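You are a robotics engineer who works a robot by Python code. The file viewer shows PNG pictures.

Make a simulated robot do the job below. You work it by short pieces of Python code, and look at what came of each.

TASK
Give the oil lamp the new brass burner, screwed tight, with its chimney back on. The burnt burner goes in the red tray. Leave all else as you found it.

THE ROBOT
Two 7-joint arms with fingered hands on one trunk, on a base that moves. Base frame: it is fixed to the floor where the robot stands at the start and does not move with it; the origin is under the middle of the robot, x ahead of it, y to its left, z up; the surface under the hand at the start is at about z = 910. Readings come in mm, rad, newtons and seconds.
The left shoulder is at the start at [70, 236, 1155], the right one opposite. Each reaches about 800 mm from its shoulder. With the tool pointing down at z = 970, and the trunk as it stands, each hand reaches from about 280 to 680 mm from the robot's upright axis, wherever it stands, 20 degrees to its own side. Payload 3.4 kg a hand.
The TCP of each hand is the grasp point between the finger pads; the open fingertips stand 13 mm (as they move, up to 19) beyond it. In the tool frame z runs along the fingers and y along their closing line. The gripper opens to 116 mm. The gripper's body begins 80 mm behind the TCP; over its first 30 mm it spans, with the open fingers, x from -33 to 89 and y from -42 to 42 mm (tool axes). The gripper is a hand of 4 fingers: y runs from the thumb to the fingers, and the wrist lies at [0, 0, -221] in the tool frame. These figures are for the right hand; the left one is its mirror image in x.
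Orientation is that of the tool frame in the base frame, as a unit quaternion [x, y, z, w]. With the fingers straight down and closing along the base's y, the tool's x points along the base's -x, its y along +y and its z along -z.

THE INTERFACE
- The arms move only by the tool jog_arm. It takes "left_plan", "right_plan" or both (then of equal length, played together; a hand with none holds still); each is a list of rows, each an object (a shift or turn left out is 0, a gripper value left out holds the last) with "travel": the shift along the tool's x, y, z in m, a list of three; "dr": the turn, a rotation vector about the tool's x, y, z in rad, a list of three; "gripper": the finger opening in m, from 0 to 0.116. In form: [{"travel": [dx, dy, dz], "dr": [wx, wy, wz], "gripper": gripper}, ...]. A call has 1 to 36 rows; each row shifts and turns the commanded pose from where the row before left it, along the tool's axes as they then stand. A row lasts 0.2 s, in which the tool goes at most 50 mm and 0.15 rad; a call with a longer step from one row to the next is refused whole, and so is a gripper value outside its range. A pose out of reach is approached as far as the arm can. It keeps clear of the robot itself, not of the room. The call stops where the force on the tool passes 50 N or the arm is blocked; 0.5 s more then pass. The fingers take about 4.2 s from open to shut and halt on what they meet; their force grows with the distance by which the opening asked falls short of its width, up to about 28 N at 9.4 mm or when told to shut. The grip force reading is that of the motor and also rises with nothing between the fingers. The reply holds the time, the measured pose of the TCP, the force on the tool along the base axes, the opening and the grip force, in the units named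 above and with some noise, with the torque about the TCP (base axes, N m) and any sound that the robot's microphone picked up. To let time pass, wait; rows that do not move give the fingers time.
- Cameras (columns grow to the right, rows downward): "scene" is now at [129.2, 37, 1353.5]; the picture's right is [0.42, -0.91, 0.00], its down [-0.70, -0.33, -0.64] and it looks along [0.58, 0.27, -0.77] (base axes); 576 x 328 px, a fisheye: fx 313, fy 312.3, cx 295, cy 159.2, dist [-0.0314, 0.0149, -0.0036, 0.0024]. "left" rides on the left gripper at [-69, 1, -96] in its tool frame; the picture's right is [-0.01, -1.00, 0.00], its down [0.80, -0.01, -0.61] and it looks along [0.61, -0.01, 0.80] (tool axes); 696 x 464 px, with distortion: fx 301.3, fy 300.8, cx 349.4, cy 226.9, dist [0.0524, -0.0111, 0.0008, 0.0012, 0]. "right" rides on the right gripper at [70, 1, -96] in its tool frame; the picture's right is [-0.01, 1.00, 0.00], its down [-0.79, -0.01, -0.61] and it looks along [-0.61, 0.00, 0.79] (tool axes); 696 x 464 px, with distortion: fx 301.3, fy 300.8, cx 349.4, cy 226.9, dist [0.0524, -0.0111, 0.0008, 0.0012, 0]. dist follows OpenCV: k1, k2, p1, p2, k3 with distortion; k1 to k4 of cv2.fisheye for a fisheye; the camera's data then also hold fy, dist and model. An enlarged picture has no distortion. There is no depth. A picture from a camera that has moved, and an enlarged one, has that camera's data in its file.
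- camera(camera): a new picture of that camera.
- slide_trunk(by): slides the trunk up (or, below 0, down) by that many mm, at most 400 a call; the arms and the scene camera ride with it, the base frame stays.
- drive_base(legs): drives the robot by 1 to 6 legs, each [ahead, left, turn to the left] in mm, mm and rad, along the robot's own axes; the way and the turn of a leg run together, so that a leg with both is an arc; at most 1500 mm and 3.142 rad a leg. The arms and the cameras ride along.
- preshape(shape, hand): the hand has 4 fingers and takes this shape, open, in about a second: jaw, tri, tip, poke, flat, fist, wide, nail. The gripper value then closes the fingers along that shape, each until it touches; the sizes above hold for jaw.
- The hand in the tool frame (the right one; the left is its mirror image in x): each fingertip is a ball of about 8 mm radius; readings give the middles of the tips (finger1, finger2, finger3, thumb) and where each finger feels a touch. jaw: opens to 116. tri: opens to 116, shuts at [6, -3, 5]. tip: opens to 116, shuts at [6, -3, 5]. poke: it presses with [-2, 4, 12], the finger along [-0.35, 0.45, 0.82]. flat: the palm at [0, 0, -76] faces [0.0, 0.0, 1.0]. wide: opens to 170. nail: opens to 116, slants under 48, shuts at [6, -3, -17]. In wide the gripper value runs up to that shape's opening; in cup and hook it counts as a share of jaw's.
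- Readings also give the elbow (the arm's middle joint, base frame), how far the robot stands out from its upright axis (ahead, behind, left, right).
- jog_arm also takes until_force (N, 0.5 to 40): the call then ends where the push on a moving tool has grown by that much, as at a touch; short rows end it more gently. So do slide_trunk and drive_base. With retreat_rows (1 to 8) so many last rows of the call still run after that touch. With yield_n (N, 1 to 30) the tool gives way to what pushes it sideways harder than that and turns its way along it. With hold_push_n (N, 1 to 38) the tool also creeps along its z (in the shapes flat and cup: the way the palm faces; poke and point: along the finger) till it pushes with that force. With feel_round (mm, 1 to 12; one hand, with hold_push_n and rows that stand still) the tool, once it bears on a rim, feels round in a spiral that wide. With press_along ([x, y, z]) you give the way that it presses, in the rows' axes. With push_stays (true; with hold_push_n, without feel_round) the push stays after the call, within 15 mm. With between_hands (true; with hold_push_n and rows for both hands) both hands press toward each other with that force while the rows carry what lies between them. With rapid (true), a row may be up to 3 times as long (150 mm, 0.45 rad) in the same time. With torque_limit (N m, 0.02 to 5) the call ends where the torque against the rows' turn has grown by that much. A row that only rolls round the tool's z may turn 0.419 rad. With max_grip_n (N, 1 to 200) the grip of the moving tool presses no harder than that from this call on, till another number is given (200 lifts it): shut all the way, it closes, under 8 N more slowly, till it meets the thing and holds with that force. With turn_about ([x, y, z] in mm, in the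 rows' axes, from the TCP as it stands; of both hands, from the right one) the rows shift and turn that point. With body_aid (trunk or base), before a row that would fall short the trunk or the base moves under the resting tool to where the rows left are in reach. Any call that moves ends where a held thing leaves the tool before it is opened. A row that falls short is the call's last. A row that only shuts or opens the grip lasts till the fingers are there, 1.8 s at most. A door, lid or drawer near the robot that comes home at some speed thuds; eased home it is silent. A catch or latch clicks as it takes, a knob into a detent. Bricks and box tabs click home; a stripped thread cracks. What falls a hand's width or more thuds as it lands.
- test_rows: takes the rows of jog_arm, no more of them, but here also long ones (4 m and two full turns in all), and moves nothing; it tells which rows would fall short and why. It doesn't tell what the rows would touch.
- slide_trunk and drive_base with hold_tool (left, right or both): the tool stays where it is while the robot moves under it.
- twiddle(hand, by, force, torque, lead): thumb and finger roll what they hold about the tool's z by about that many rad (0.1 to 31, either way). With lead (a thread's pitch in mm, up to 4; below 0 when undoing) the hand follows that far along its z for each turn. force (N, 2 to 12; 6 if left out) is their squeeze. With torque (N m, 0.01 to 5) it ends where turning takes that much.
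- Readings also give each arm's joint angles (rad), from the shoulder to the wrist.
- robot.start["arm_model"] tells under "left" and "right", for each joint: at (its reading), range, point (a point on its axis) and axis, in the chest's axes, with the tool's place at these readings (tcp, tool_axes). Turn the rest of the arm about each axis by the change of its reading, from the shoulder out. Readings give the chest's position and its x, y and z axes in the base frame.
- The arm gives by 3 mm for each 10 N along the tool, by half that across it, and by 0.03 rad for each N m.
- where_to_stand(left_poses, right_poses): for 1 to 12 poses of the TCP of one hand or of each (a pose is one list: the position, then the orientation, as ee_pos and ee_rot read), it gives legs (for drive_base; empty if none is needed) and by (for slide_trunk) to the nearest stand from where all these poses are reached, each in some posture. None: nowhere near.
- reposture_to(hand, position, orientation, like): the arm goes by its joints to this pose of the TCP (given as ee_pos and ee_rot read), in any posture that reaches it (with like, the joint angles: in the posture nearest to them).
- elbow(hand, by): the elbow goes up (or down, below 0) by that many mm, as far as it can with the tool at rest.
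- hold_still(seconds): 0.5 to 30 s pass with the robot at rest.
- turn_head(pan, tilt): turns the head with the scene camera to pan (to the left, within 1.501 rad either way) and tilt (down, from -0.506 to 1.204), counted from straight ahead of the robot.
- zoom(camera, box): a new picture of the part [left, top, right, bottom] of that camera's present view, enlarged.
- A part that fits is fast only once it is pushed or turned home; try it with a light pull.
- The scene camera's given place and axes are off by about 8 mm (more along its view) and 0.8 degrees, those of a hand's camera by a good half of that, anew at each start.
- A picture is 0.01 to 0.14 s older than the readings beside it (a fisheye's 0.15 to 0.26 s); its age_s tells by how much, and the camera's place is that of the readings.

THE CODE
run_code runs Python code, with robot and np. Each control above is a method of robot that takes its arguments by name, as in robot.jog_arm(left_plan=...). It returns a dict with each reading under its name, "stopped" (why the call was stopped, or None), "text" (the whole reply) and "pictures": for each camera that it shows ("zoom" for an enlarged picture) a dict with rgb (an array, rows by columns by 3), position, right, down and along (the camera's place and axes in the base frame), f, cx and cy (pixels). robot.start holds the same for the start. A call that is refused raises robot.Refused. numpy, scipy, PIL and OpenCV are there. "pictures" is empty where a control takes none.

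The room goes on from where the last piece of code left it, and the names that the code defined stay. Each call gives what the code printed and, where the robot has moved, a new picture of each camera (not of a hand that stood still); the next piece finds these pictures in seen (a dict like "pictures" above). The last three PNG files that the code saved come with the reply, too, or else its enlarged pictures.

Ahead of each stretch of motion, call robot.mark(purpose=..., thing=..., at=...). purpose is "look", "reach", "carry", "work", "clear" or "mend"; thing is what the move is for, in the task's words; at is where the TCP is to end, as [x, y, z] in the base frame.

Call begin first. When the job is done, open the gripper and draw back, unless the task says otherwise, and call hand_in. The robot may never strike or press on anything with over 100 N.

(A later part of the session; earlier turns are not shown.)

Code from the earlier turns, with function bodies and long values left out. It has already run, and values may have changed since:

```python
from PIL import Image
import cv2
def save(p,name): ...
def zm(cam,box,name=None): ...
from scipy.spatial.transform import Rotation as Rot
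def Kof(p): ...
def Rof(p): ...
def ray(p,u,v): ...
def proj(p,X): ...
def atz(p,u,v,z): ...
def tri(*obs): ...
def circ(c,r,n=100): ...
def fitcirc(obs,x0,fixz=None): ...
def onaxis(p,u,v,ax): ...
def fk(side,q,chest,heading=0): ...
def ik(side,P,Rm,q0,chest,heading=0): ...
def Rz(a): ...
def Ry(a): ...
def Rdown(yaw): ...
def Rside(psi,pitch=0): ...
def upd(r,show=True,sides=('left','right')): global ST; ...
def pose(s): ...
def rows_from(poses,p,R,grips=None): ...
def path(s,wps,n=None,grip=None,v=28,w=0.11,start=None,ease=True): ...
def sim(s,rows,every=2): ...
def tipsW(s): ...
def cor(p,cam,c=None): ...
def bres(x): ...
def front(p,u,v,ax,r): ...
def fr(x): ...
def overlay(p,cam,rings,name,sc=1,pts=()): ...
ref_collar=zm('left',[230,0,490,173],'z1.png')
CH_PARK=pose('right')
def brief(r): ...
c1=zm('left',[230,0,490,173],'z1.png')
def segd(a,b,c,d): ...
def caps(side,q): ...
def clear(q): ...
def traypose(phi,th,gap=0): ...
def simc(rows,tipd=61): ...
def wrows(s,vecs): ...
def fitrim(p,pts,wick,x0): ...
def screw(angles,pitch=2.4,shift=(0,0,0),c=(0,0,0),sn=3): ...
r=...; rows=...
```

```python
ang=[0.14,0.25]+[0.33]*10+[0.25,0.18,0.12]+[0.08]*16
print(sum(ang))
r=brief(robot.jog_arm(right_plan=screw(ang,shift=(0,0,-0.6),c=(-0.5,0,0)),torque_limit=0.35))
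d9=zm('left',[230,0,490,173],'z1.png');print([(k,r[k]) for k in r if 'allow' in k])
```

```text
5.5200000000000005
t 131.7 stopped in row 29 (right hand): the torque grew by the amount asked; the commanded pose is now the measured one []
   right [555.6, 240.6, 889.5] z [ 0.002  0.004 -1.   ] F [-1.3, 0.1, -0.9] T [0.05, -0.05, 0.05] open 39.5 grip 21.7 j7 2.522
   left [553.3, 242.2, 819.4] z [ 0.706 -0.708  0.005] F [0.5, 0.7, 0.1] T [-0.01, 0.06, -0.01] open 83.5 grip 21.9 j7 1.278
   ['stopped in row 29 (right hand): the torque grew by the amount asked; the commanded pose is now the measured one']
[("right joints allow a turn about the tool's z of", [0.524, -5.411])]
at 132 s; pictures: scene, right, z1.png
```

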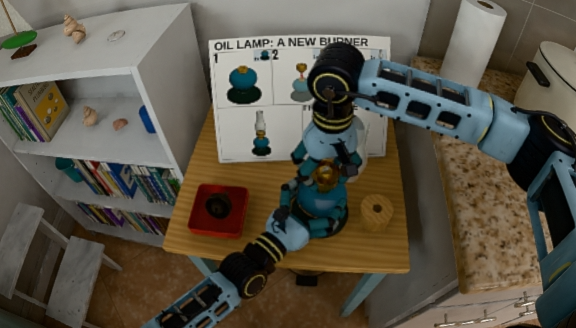

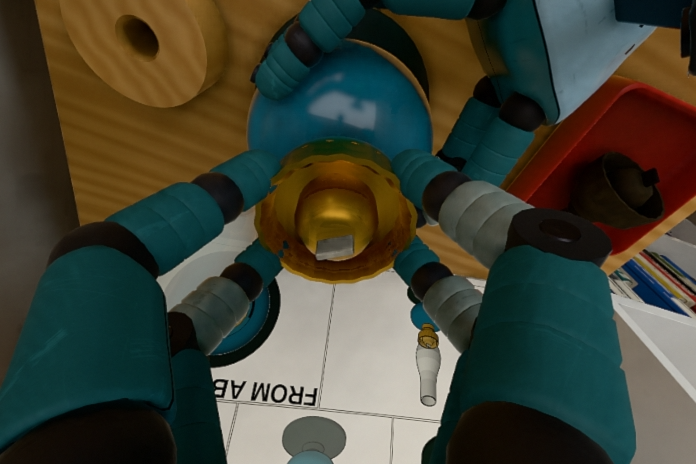

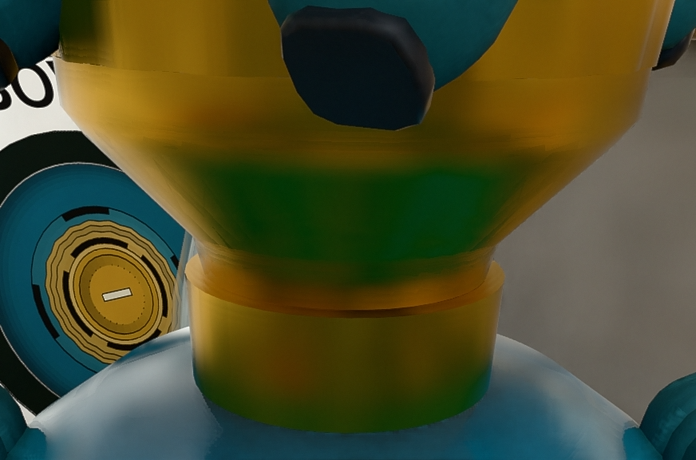

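```python
t0=zm('right',[220,110,460,310],'z1.png')
r=brief(robot.jog_arm(right_plan=[{'dr':[0,0,0.015]}]*4+[{},{}],torque_limit=0.5))
t1=zm('right',[220,110,460,310],'z2.png');d10=zm('left',[230,0,490,173],'z3.png')
```

```text
t 134.3 None []
   right [555.5, 240.5, 889.4] z [ 0.004  0.004 -1.   ] F [0.05, 3.02, 0.08] T [0.02, -0.05, 0.34] open 39.5 grip 22.1 j7 2.574
   left [553.3, 242.3, 819.4] z [ 0.705 -0.709  0.004] F [-0.08, -0.68, 0.11] T [0.01, 0.09, 0.0] open 83.5 grip 22.3 j7 1.278
at 134 s; pictures: scene, right, z1.png, z2.png, z3.png
```

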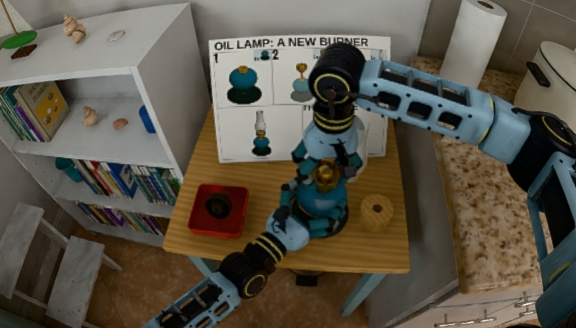

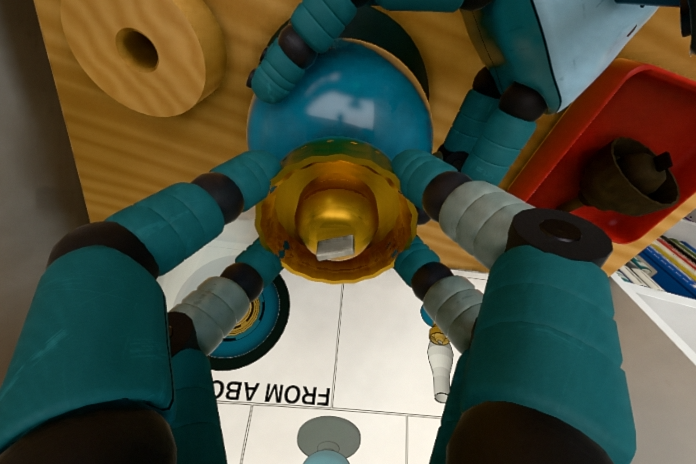

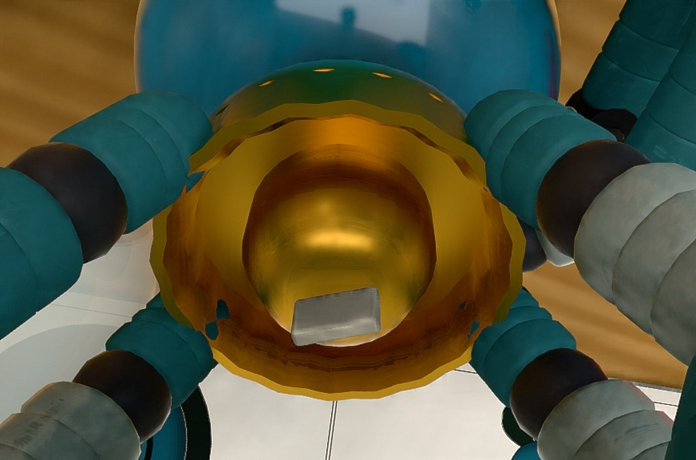

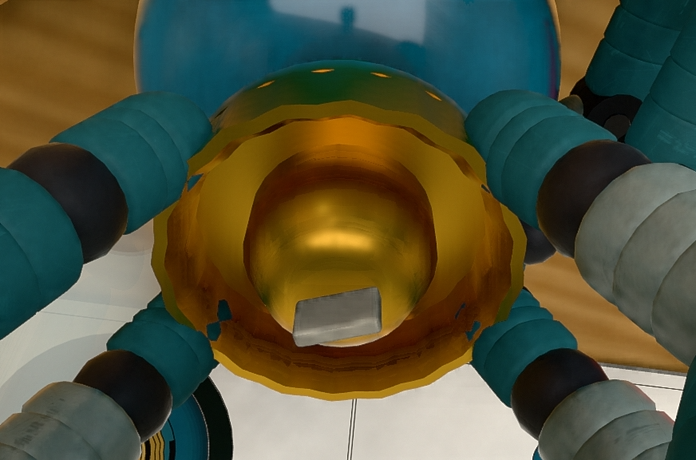

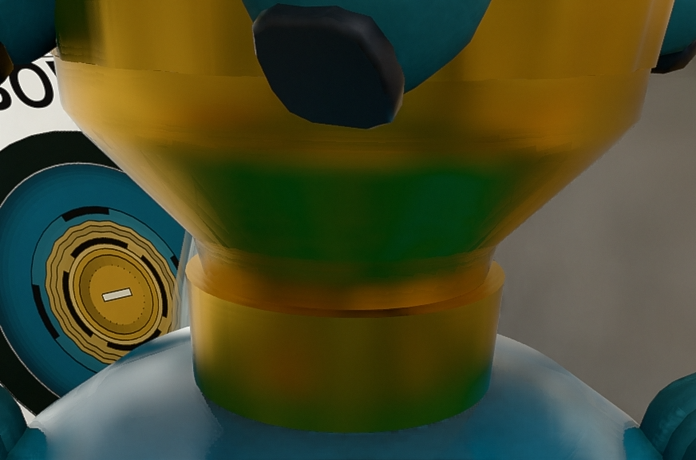

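```python
r=brief(robot.jog_arm(right_plan=[{'dr':[0,0,0.012]}]*3+[{},{}],torque_limit=0.25))
t2=zm('right',[220,110,460,310],'z2.png')
```

```text
t 135.7 stopped in row 4 (right hand): the torque grew by the amount asked; the commanded pose is now the measured one []
   right [555.5, 240.6, 889.4] z [ 0.006  0.002 -1.   ] F [0.1, 0.4, 0.1] T [0.02, -0.06, 0.4] open 39.6 grip 22.1 j7 2.585
   left [553.3, 242.2, 819.4] z [ 0.705 -0.709  0.004] F [-0.1, 0.9, -0.4] T [0.02, 0.09, -0.06] open 83.5 grip 22.2 j7 1.278
   ['stopped in row 4 (right hand): the torque grew by the amount asked; the commanded pose is now the measured one']
at 136 s; pictures: scene, z2.png
```

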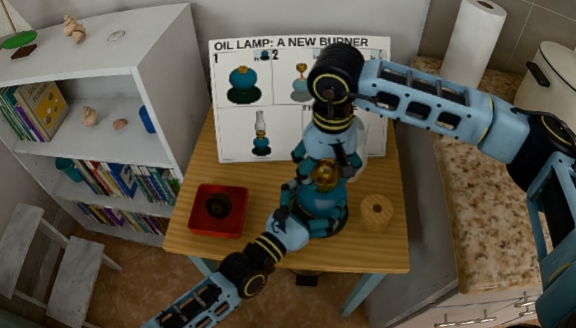

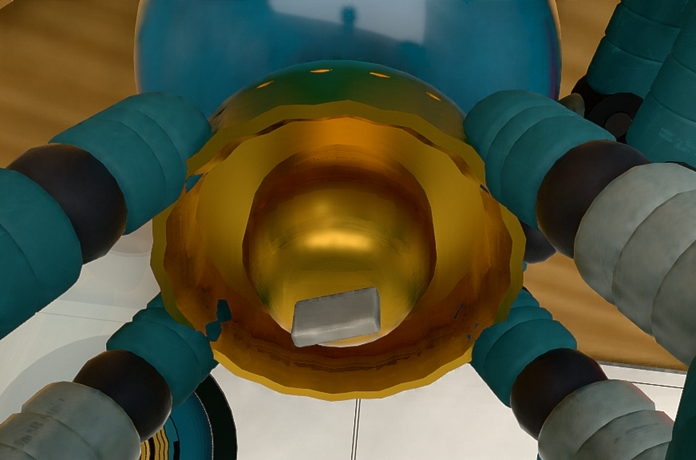

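```python
robot.mark(purpose='clear',thing='new brass burner',at=[556,241,935])
r=brief(robot.jog_arm(right_plan=[{'gripper':0.066}]))
p,Rn=pose('right');CP=CH_PARK[0]
rp=path('right',[(p+[0,0,40],Rdown(6)),((603,199,955),Rdown(0)),((CP[0],CP[1],940),Rdown(0))],v=18)
robot.mark(purpose='reach',thing='chimney',at=[float(a) for a in CP])
r=brief(robot.jog_arm(right_plan=rp))
rh=zm('right',[220,40,460,240])
overlay(rh,'right',[(CP+[0,0,18.9],20.4),(CP+[0,0,-155],24.3)],'z1.png',2)
d11=zm('left',[230,0,490,173],'z2.png');s11=zm('scene',[295,145,355,205],'z3.png')
```

```text
t 137.3 None []
   right [555.6, 240.6, 889.6] z [ 0.004 -0.002 -1.   ] F [-0.22, 0.04, -0.01] T [0.03, -0.02, -0.03] open 66.1 grip 0.0 j7 2.597
   left [553.3, 242.2, 819.4] z [ 0.705 -0.709  0.004] F [0.08, 0.67, 0.09] T [-0.03, 0.06, -0.06] open 83.5 grip 22.1 j7 1.278
t 140.4 None []
   right [653.7, 154.0, 939.1] z [ 0.002 -0.002 -1.   ] F [0.5, -0.8, 0.1] T [0.0, -0.04, -0.01] open 66.1 grip 0.0 j7 2.307
   left [553.3, 242.2, 819.4] z [ 0.705 -0.709  0.004] F [1.0, 0.8, 0.0] T [0.01, 0.02, -0.02] open 83.5 grip 22.0 j7 1.278
at 140 s; pictures: scene, right, z1.png, z2.png, z3.png
```

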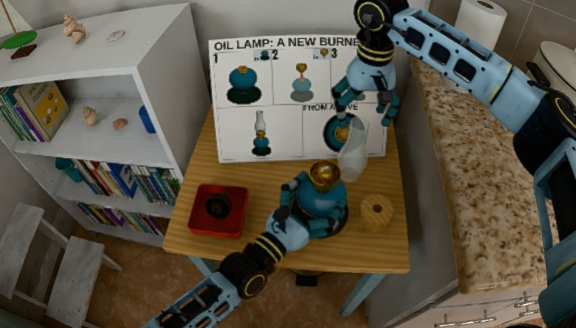

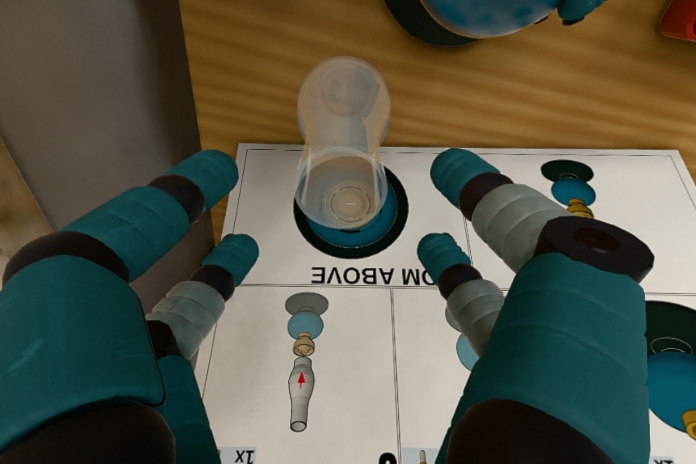

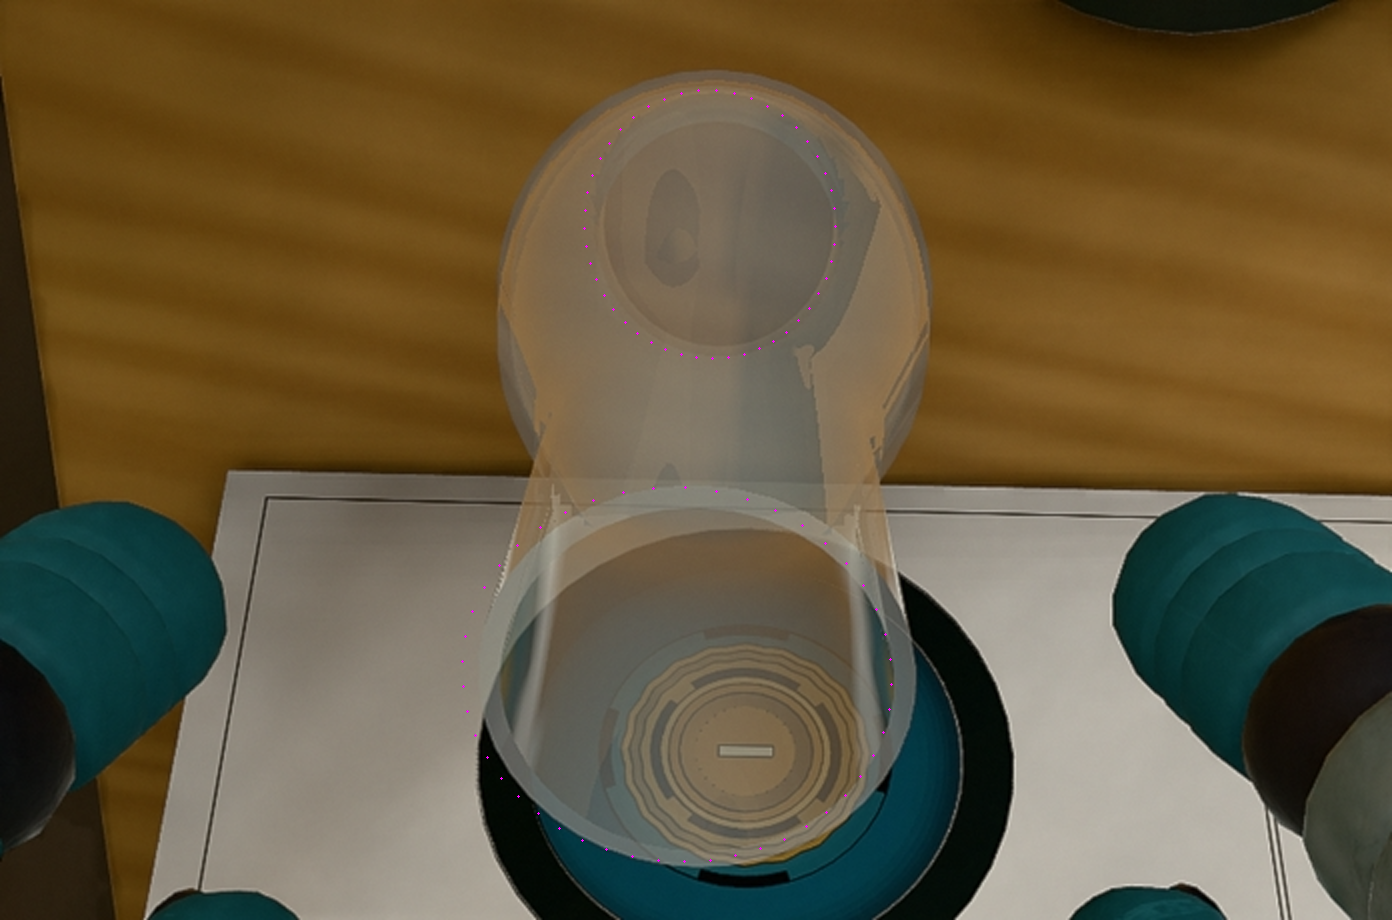

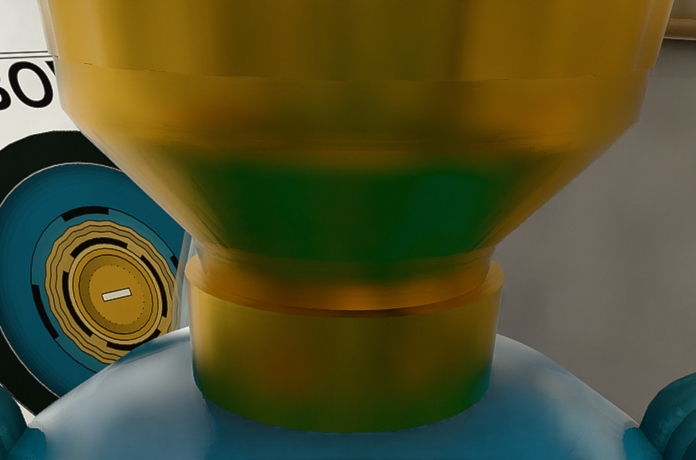

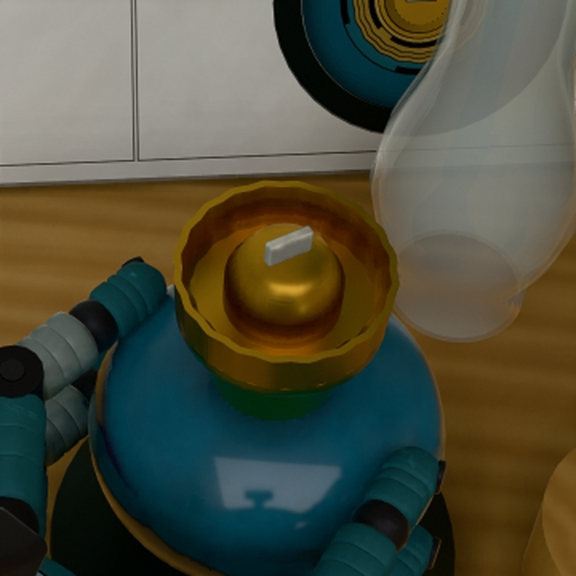

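```python
def prof(p,v0,v1):
    a=p['rgb'][v0:v1,325:360].astype(float).mean(1);return a
for nm,p,v0,v1 in [('ref',ref_collar,298,316),('c1',c1,293,320),('new',d11,304,322)]:
    a=prof(p,v0,v1);print(nm,[(v0+i,int(x[0]),int(x[1])) for i,x in enumerate(a)])
def crop(p,dv,g): 
    im=(255*(p['rgb'][215+dv:335+dv,165:525]/255.)**g).astype(np.uint8);return cv2.resize(im,None,fx=3,fy=3,interpolation=cv2.INTER_CUBIC)
Image.fromarray(np.vstack([crop(ref_collar,0,.55),crop(d11,6,.8)])).save('z1.png')
```

```text
ref [(298, 13, 11), (299, 13, 10), (300, 12, 9), (301, 12, 9), (302, 13, 10), (303, 15, 9), (304, 22, 13), (305, 24, 12), (306, 25, 12), (307, 25, 12), (308, 27, 13), (309, 27, 14), (310, 26, 14), (311, 30, 19), (312, 62, 53), (313, 72, 63), (314, 69, 61), (315, 69, 61)]
c1 [(293, 18, 15), (294, 19, 15), (295, 19, 15), (296, 19, 14), (297, 21, 15), (298, 20, 10), (299, 19, 6), (300, 21, 6), (301, 21, 5), (302, 21, 5), (303, 21, 5), (304, 22, 6), (305, 22, 6), (306, 22, 6), (307, 22, 6), (308, 22, 6), (309, 22, 6), (310, 22, 7), (311, 23, 8), (312, 24, 9), (313, 24, 9), (314, 23, 9), (315, 26, 13), (316, 58, 48), (317, 75, 66), (318, 72, 64), (319, 72, 63)]
new [(304, 116, 66), (305, 118, 66), (306, 119, 67), (307, 120, 67), (308, 122, 71), (309, 112, 67), (310, 71, 34), (311, 59, 29), (312, 61, 32), (313, 62, 34), (314, 62, 35), (315, 63, 36), (316, 62, 37), (317, 61, 41), (318, 67, 53), (319, 66, 56), (320, 65, 56), (321, 65, 56)]
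at 140 s; pictures: z1.png
```

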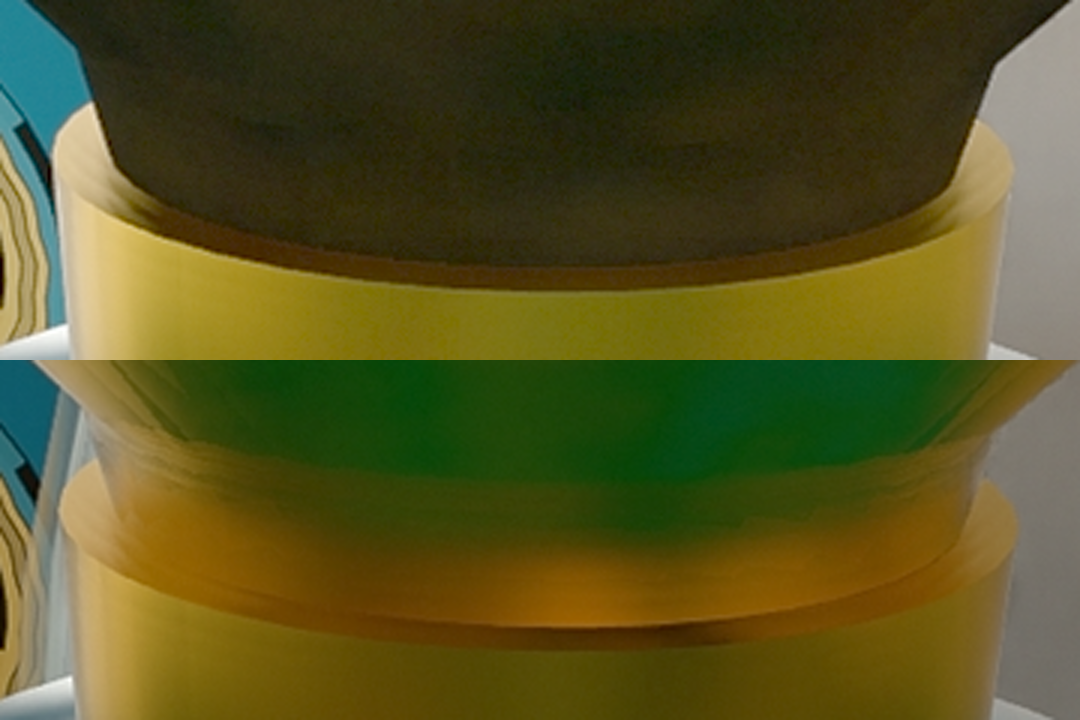

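```python
CG=np.array([652.6,156.5,896.0])
r=brief(robot.jog_arm(right_plan=path('right',[(CG+[0,0,22],Rdown(0)),(CG,Rdown(0))],n=6,grip=48)))
ri=zm('right',[200,50,480,310])
overlay(ri,'right',[(pose('right')[0]+[0,0.2,19],20.4)],'z1.png',2)
```

```text
t 142.4 None []
   right [652.0, 158.4, 897.3] z [ 0.004  0.008 -1.   ] F [-0.7, 0.6, 0.0] T [0.04, 0.0, 0.01] open 48.0 grip 0.1 j7 2.311
   left [553.3, 242.2, 819.4] z [ 0.704 -0.71   0.005] F [-0.4, 0.8, 1.2] T [0.0, 0.04, -0.05] open 83.5 grip 22.0 j7 1.278
at 142 s; pictures: scene, right, z1.png
```

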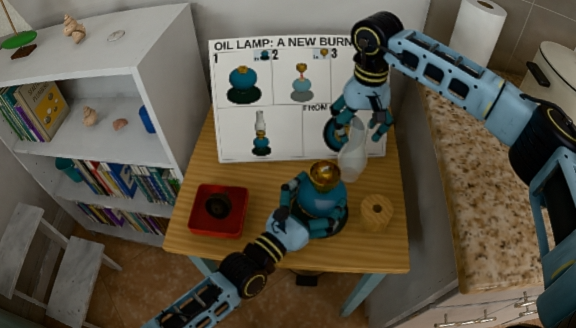

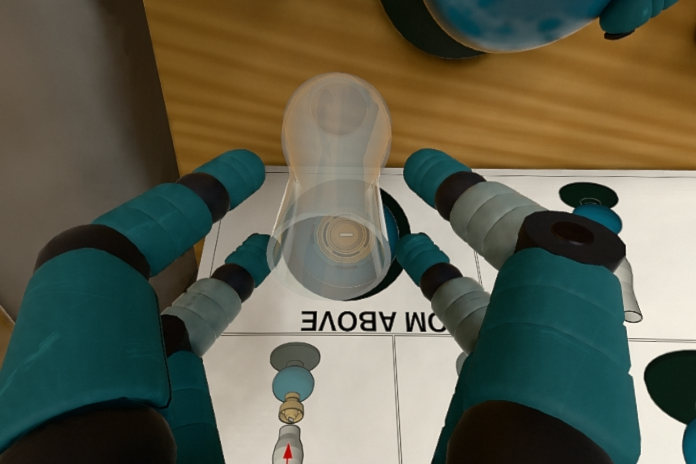

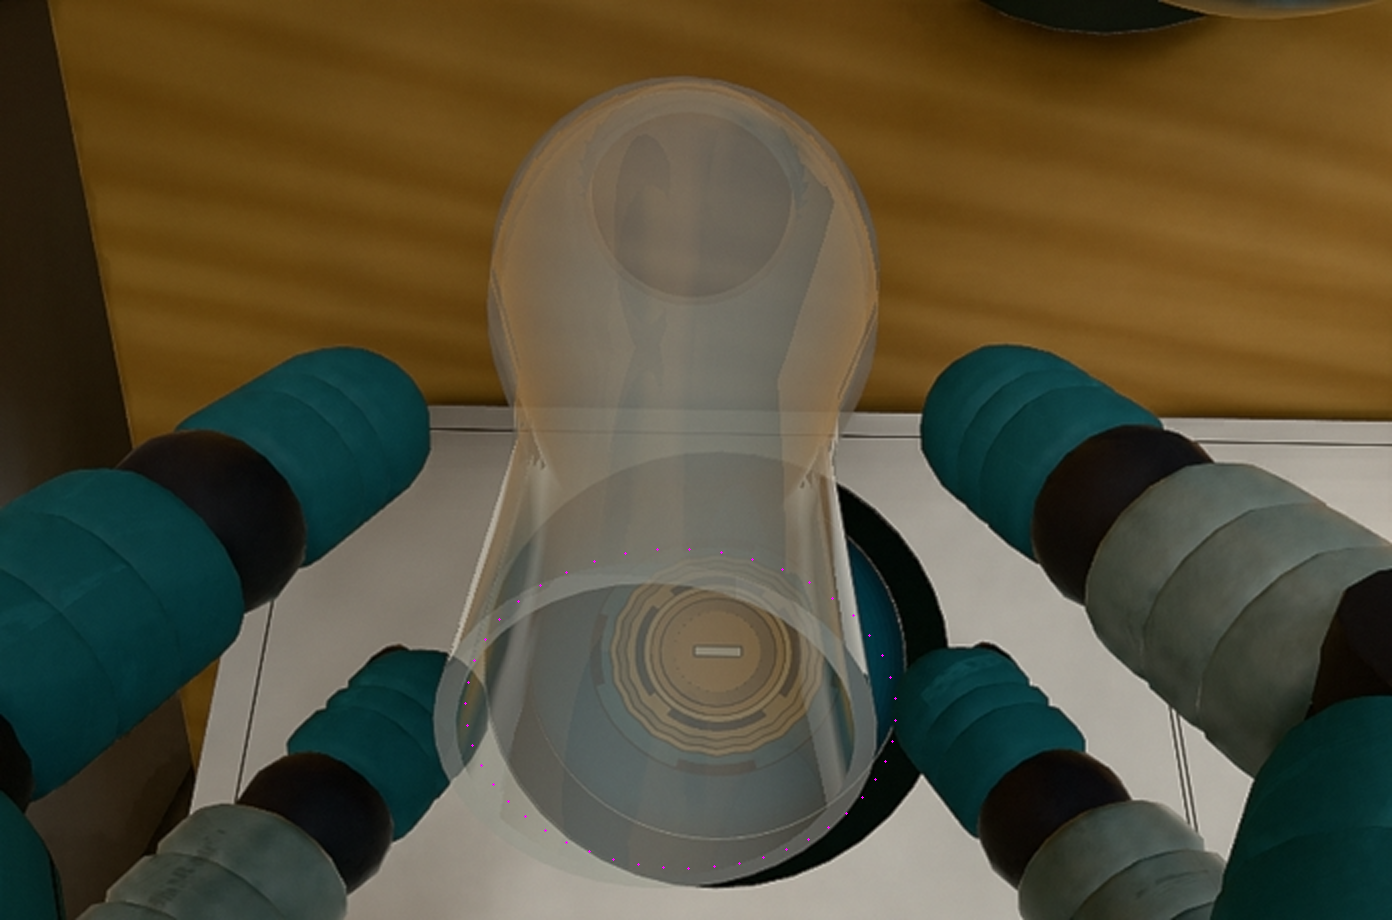

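```python
r=brief(robot.jog_arm(right_plan=[{'travel':[-0.0003,-0.0012,0]},{'gripper':0.0},{},{},{}],max_grip_n=10));print(r.get('right_touch'))
rj=zm('right',[200,50,480,310],'z1.png')
```

```text
t 145.2 None []
   right [651.6, 156.5, 895.9] z [ 0.002  0.008 -1.   ] F [0.24, 0.2, -0.09] T [-0.01, -0.02, -0.01] open 18.1 grip 7.2 j7 2.306
   left [553.3, 242.2, 819.4] z [ 0.703 -0.711  0.003] F [0.07, 1.08, 0.07] T [-0.02, 0.07, -0.04] open 83.5 grip 22.1 j7 1.278
[[15.3, 12.9, 3.8], [-14.1, 15.7, 4.8], [-15.0, -14.2, 3.5], [15.1, -11.0, 4.8]]
at 145 s; pictures: scene, right, z1.png
```

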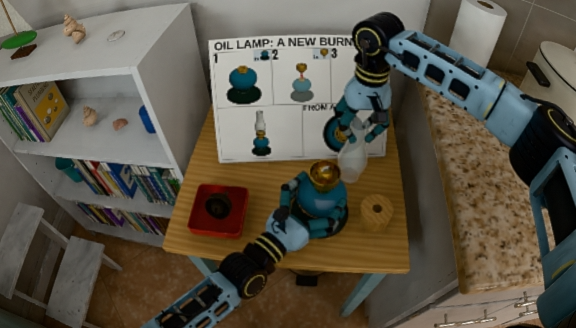

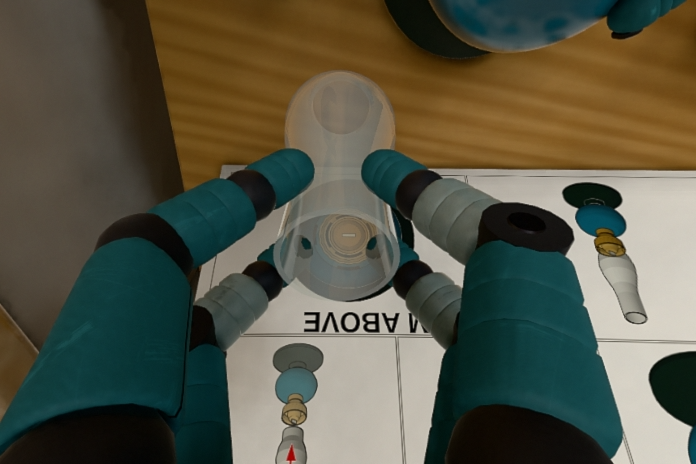

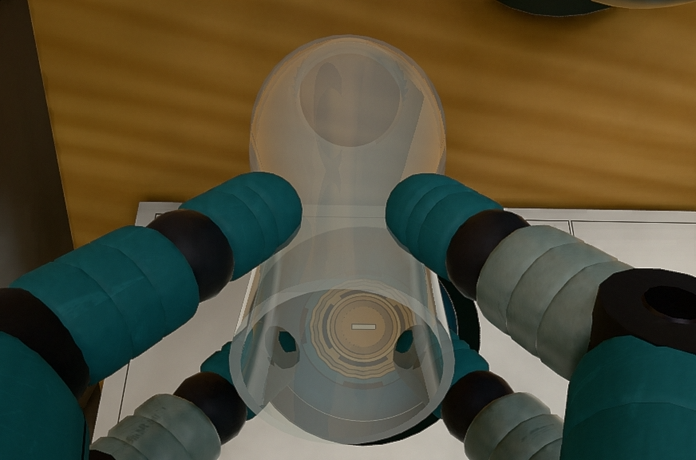

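```python
p,Rc=pose('right')
rp=path('right',[(p+[0,0,45],Rc),((648,159,1000),Rc),((615,187,1072),Rc),((572,226,1088),Rc),((556.2,240.8,1076),Rc),((556.2,240.8,1060),Rc)],v=18)
print(robot.test_rows(right_plan=rp)['text'])
robot.mark(purpose='carry',thing='chimney',at=[556.2,240.8,1035])
r=brief(robot.jog_arm(right_plan=rp))
s12=zm('scene',[295,145,355,205],'z1.png');rk=zm('right',[270,40,420,160],'z2.png')
```

```text
every row is in reach
right fingertips at the last pose, as now bent (base frame): [[537.0, 258.0, 1055.0], [575.0, 261.0, 1056.0], [575.0, 223.0, 1056.0], [537.0, 226.0, 1056.0]]
t 150.6 None []
   right [556.7, 240.5, 1060.3] z [ 0.004  0.008 -1.   ] F [-0.4, 1.0, -1.2] T [0.02, 0.01, -0.01] open 18.3 grip 10.3 j7 2.693
   left [553.3, 242.2, 819.4] z [ 0.706 -0.708  0.005] F [0.2, 0.5, 0.3] T [-0.02, 0.06, -0.02] open 83.5 grip 22.2 j7 1.278
at 151 s; pictures: scene, right, z1.png, z2.png
```

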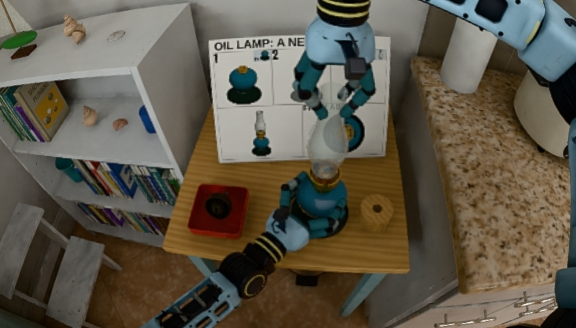

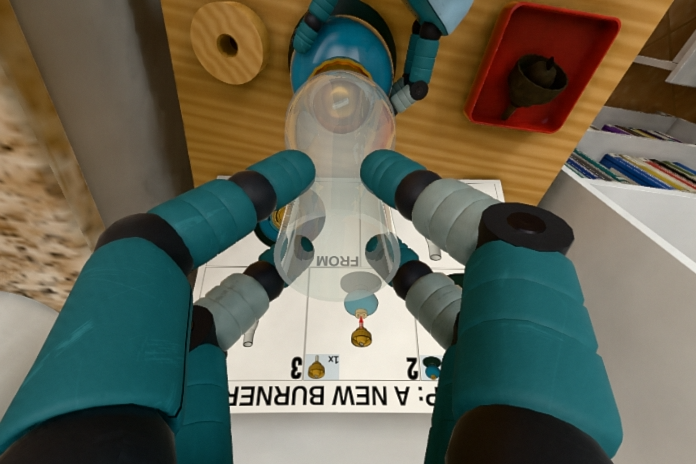

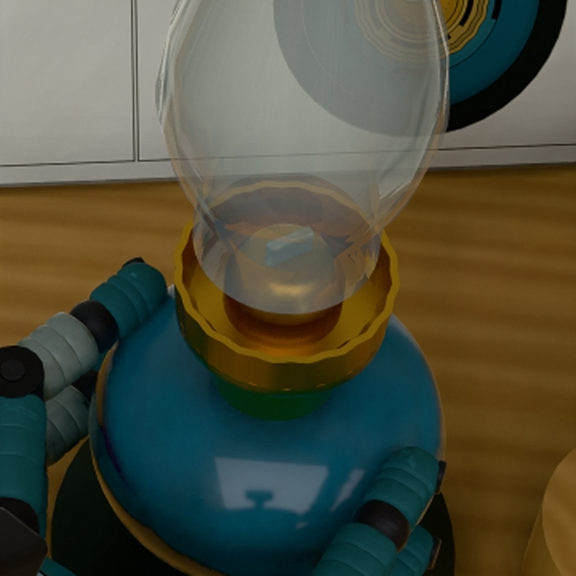

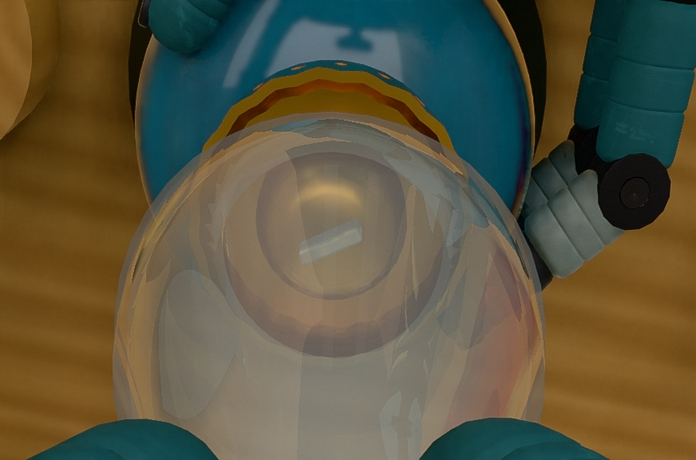

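```python
qs=cor(s12,'scene');qr=cor(rk,'right')
g=fitcirc([(qs,[(174,262),(185,228),(220,193),(270,181),(325,186),(370,213),(395,255),(399,285),(385,325),(345,355),(285,364),(225,346),(185,308)])],[556,240,894,30],fixz=894)[0]
f=fitcirc([(qs,[(193,240),(200,268),(230,298),(283,313),(330,305),(365,282),(379,250)])],[556,240,904,24.5],fixz=904)[0]
print(g,f,f[:2]-g[:2])
f2=fitcirc([(qr,[(224,245),(235,295),(275,342),(330,357),(390,340),(428,295),(438,245)])],[556,240,904,22.5],fixz=904)[0]
w=atz(qr,331,246,908);g2=fitcirc([(qr,[(205,148),(235,105),(275,78),(320,68),(365,72),(410,92),(440,122),(455,150)])],[556,240,894,30],fixz=894)[0]
print(f2,w,g2,f2[:2]-w[:2])
```

```text
[ 555.622  240.79  1974.218   29.718] [ 558.767  241.575 -184.367   24.222] [3.144 0.785]
[557.005 241.642 904.008  21.664] [554.566 241.792 908.   ] [554.098 241.669 893.999  28.98 ] [ 2.439 -0.15 ]
at 151 s; pictures: none, as the robot has not moved
```

```python
vecs=[(-1.5,-0.2,-2),(-1.2,-0.2,-2.5)]+[(0,0,-3)]*5+[(0,0,-1.5)]*6
r=brief(robot.jog_arm(right_plan=wrows('right',vecs),until_force=3.5))
s13=zm('scene',[295,145,355,205],'z1.png');rl=zm('right',[270,40,420,160],'z2.png')
```

```text
t 153.9 stopped in row 13 (right hand): the force on the tool changed by as much as was asked; the commanded pose now lies on the row's line, as far along as the tool got []
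   right [553.6, 240.9, 1034.6] z [ 0.004  0.008 -1.   ] F [-0.2, 0.5, -0.4] T [0.0, 0.02, 0.01] open 18.0 grip 9.9 j7 2.712
   left [553.3, 242.2, 819.4] z [ 0.704 -0.71   0.003] F [0.0, -0.2, -0.2] T [-0.01, 0.03, -0.05] open 83.5 grip 22.2 j7 1.278
   ["stopped in row 13 (right hand): the force on the tool changed by as much as was asked; the commanded pose now lies on the row's line, as far along as the tool got"]
at 154 s; pictures: scene, right, z1.png, z2.png
```

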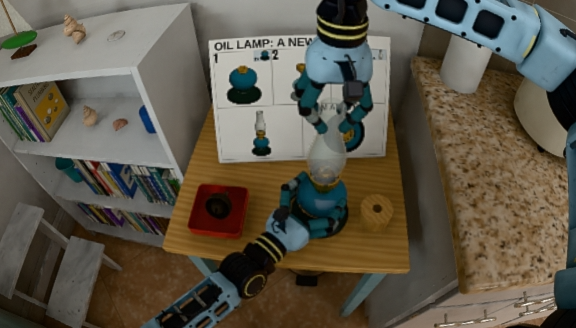

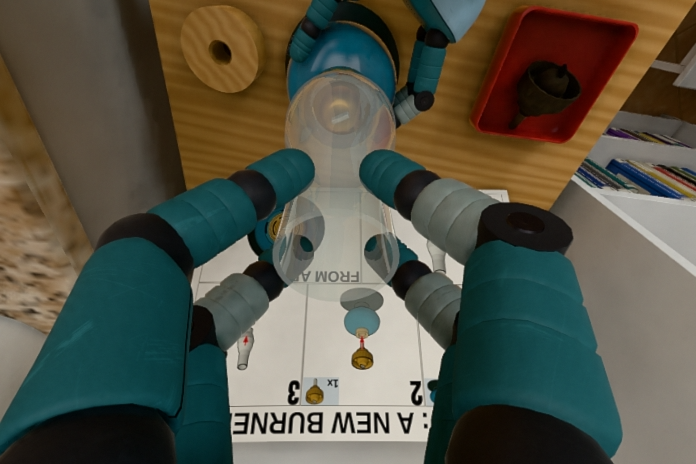

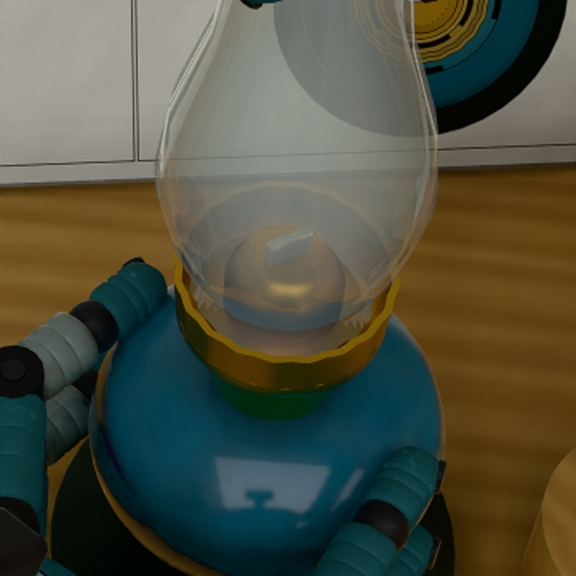

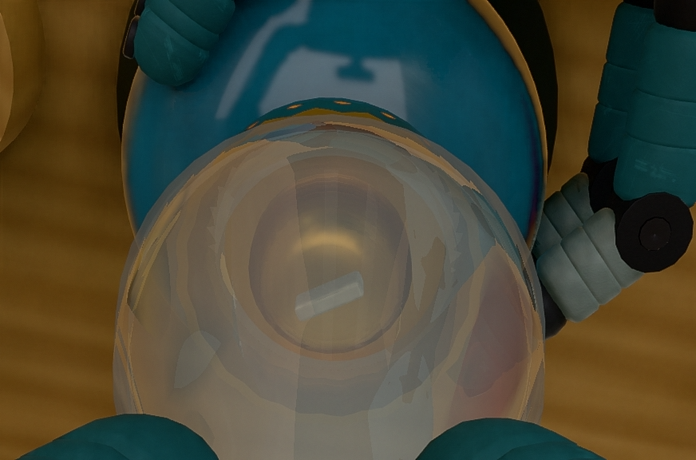

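```python
robot.mark(purpose='work',thing='chimney',at=[553.6,240.9,1034])
r=brief(robot.jog_arm(right_plan=wrows('right',[(0,0,-1.0),(0,0,-1.0)])+[{},{}],until_force=8))
```

```text
t 155.3 None []
   right [553.5, 240.7, 1033.5] z [ 0.004  0.008 -1.   ] F [0.58, -0.44, 3.43] T [0.02, 0.0, 0.01] open 18.0 grip 10.4 j7 2.714
   left [553.3, 242.2, 819.4] z [ 0.705 -0.709  0.004] F [0.25, 0.71, -0.02] T [0.01, 0.07, -0.03] open 83.5 grip 22.0 j7 1.278
at 155 s; pictures: scene
```

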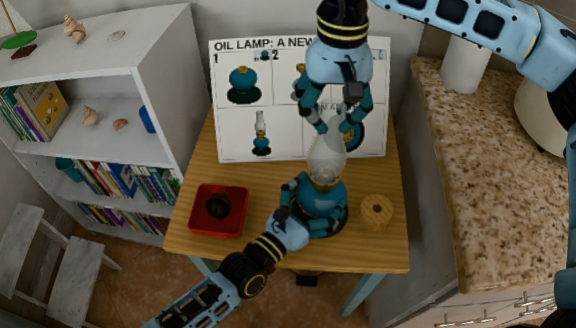

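```python
robot.mark(purpose='clear',thing='oil lamp and its chimney',at=[500,90,1100])
r=brief(robot.jog_arm(right_plan=[{'gripper':0.070},{}],left_plan=[{'gripper':0.116},{}]))
print(r.get('right_touch'),r.get('left_touch'))
assert r['right_opening']>62 and r['left_opening']>112
p,_=pose('right');pl,Rl=pose('left')
rp=path('right',[(p+[0,0,48],Rdown(0)),((540,205,1100),Rdown(0)),((500,90,1100),Rdown(0))],v=22)
lp=path('left',[(pl-80*Rl[:,2],Rl),(pl-160*Rl[:,2]+[0,0,25],Rl)],n=len(rp))
t=robot.test_rows(left_plan=lp,right_plan=rp)['text'];print(t)
assert 'every row is in reach' in t
r=brief(robot.jog_arm(left_plan=lp,right_plan=rp))
f1=zm('scene',[280,90,382,192],'z1.png');f2=zm('scene',[165,60,415,290],'z2.png');f3=zm('left',[260,0,460,210],'z3.png')
```

```text
t 157.1 None []
   right [553.6, 240.4, 1033.5] z [ 0.004  0.008 -1.   ] F [0.21, 0.12, 0.11] T [0.02, -0.05, 0.04] open 70.1 grip 0.1 j7 2.712
   left [553.2, 242.0, 819.7] z [ 0.707 -0.708  0.005] F [-0.14, 0.36, -0.3] T [0.01, -0.03, -0.02] open 116.3 grip 0.1 j7 1.276
None None
every row is in reach
left fingertips at the last pose, as now bent (base frame): [[491.0, 399.0, 861.0], [491.0, 399.0, 823.0], [397.0, 305.0, 824.0], [397.0, 306.0, 862.0]]
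right fingertips at the last pose, as now bent (base frame): [[481.0, 134.0, 1095.0], [519.0, 134.0, 1094.0], [519.0, 48.0, 1095.0], [482.0, 48.0, 1095.0]]
t 160.0 None []
   right [499.3, 88.5, 1101.1] z [-0.004 -0.002 -1.   ] F [1.1, 0.4, 0.3] T [0.02, 0.01, -0.03] open 70.1 grip 0.1 j7 2.51
   left [440.9, 357.7, 842.4] z [ 0.705 -0.709  0.004] F [-0.7, -0.5, -0.4] T [-0.01, 0.0, 0.03] open 116.3 grip 0.0 j7 1.26
at 160 s; pictures: scene, right, left, z1.png, z2.png, z3.png
```

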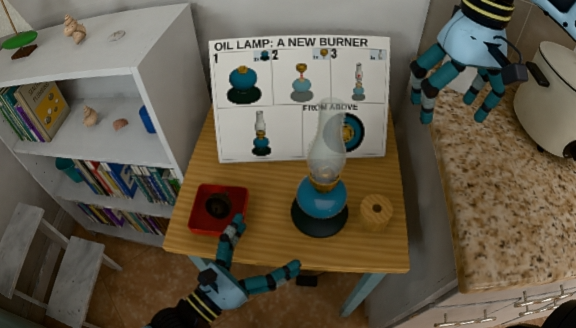

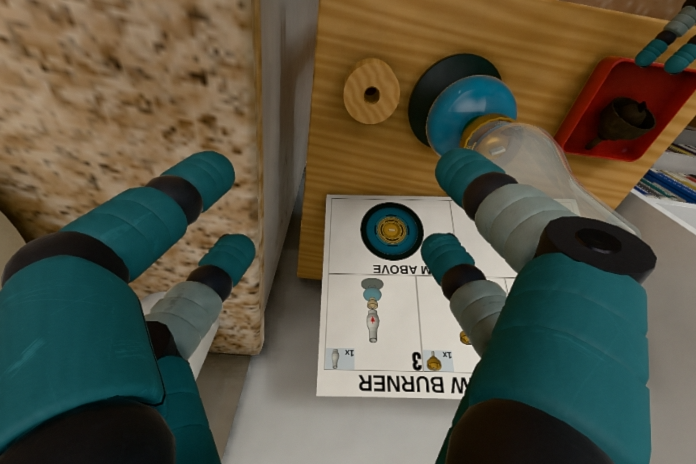

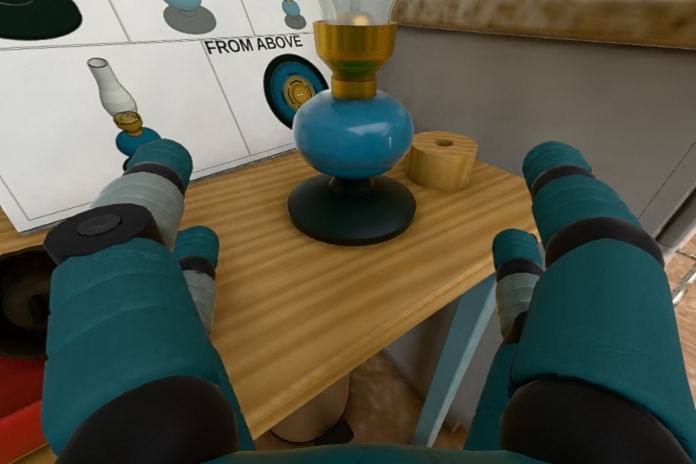

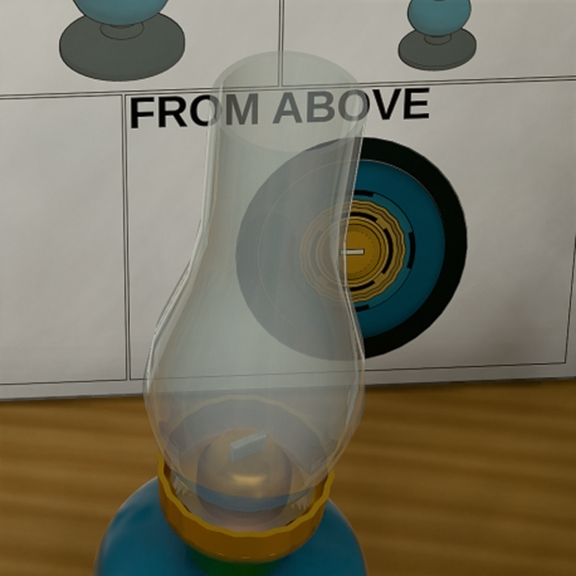

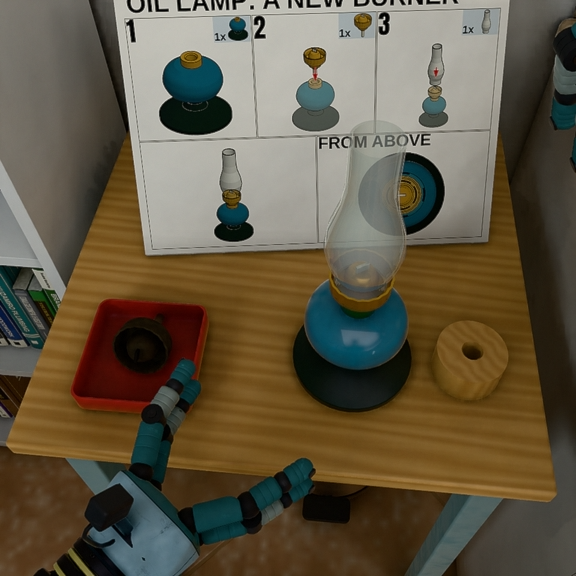

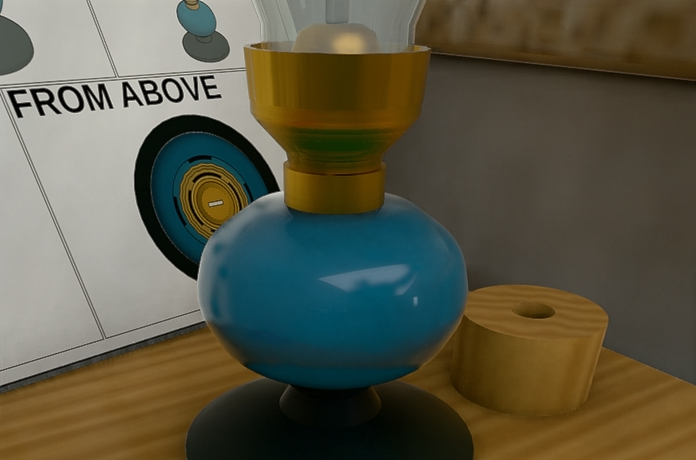

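Request:
hand_in()

```text
Handed in.
```

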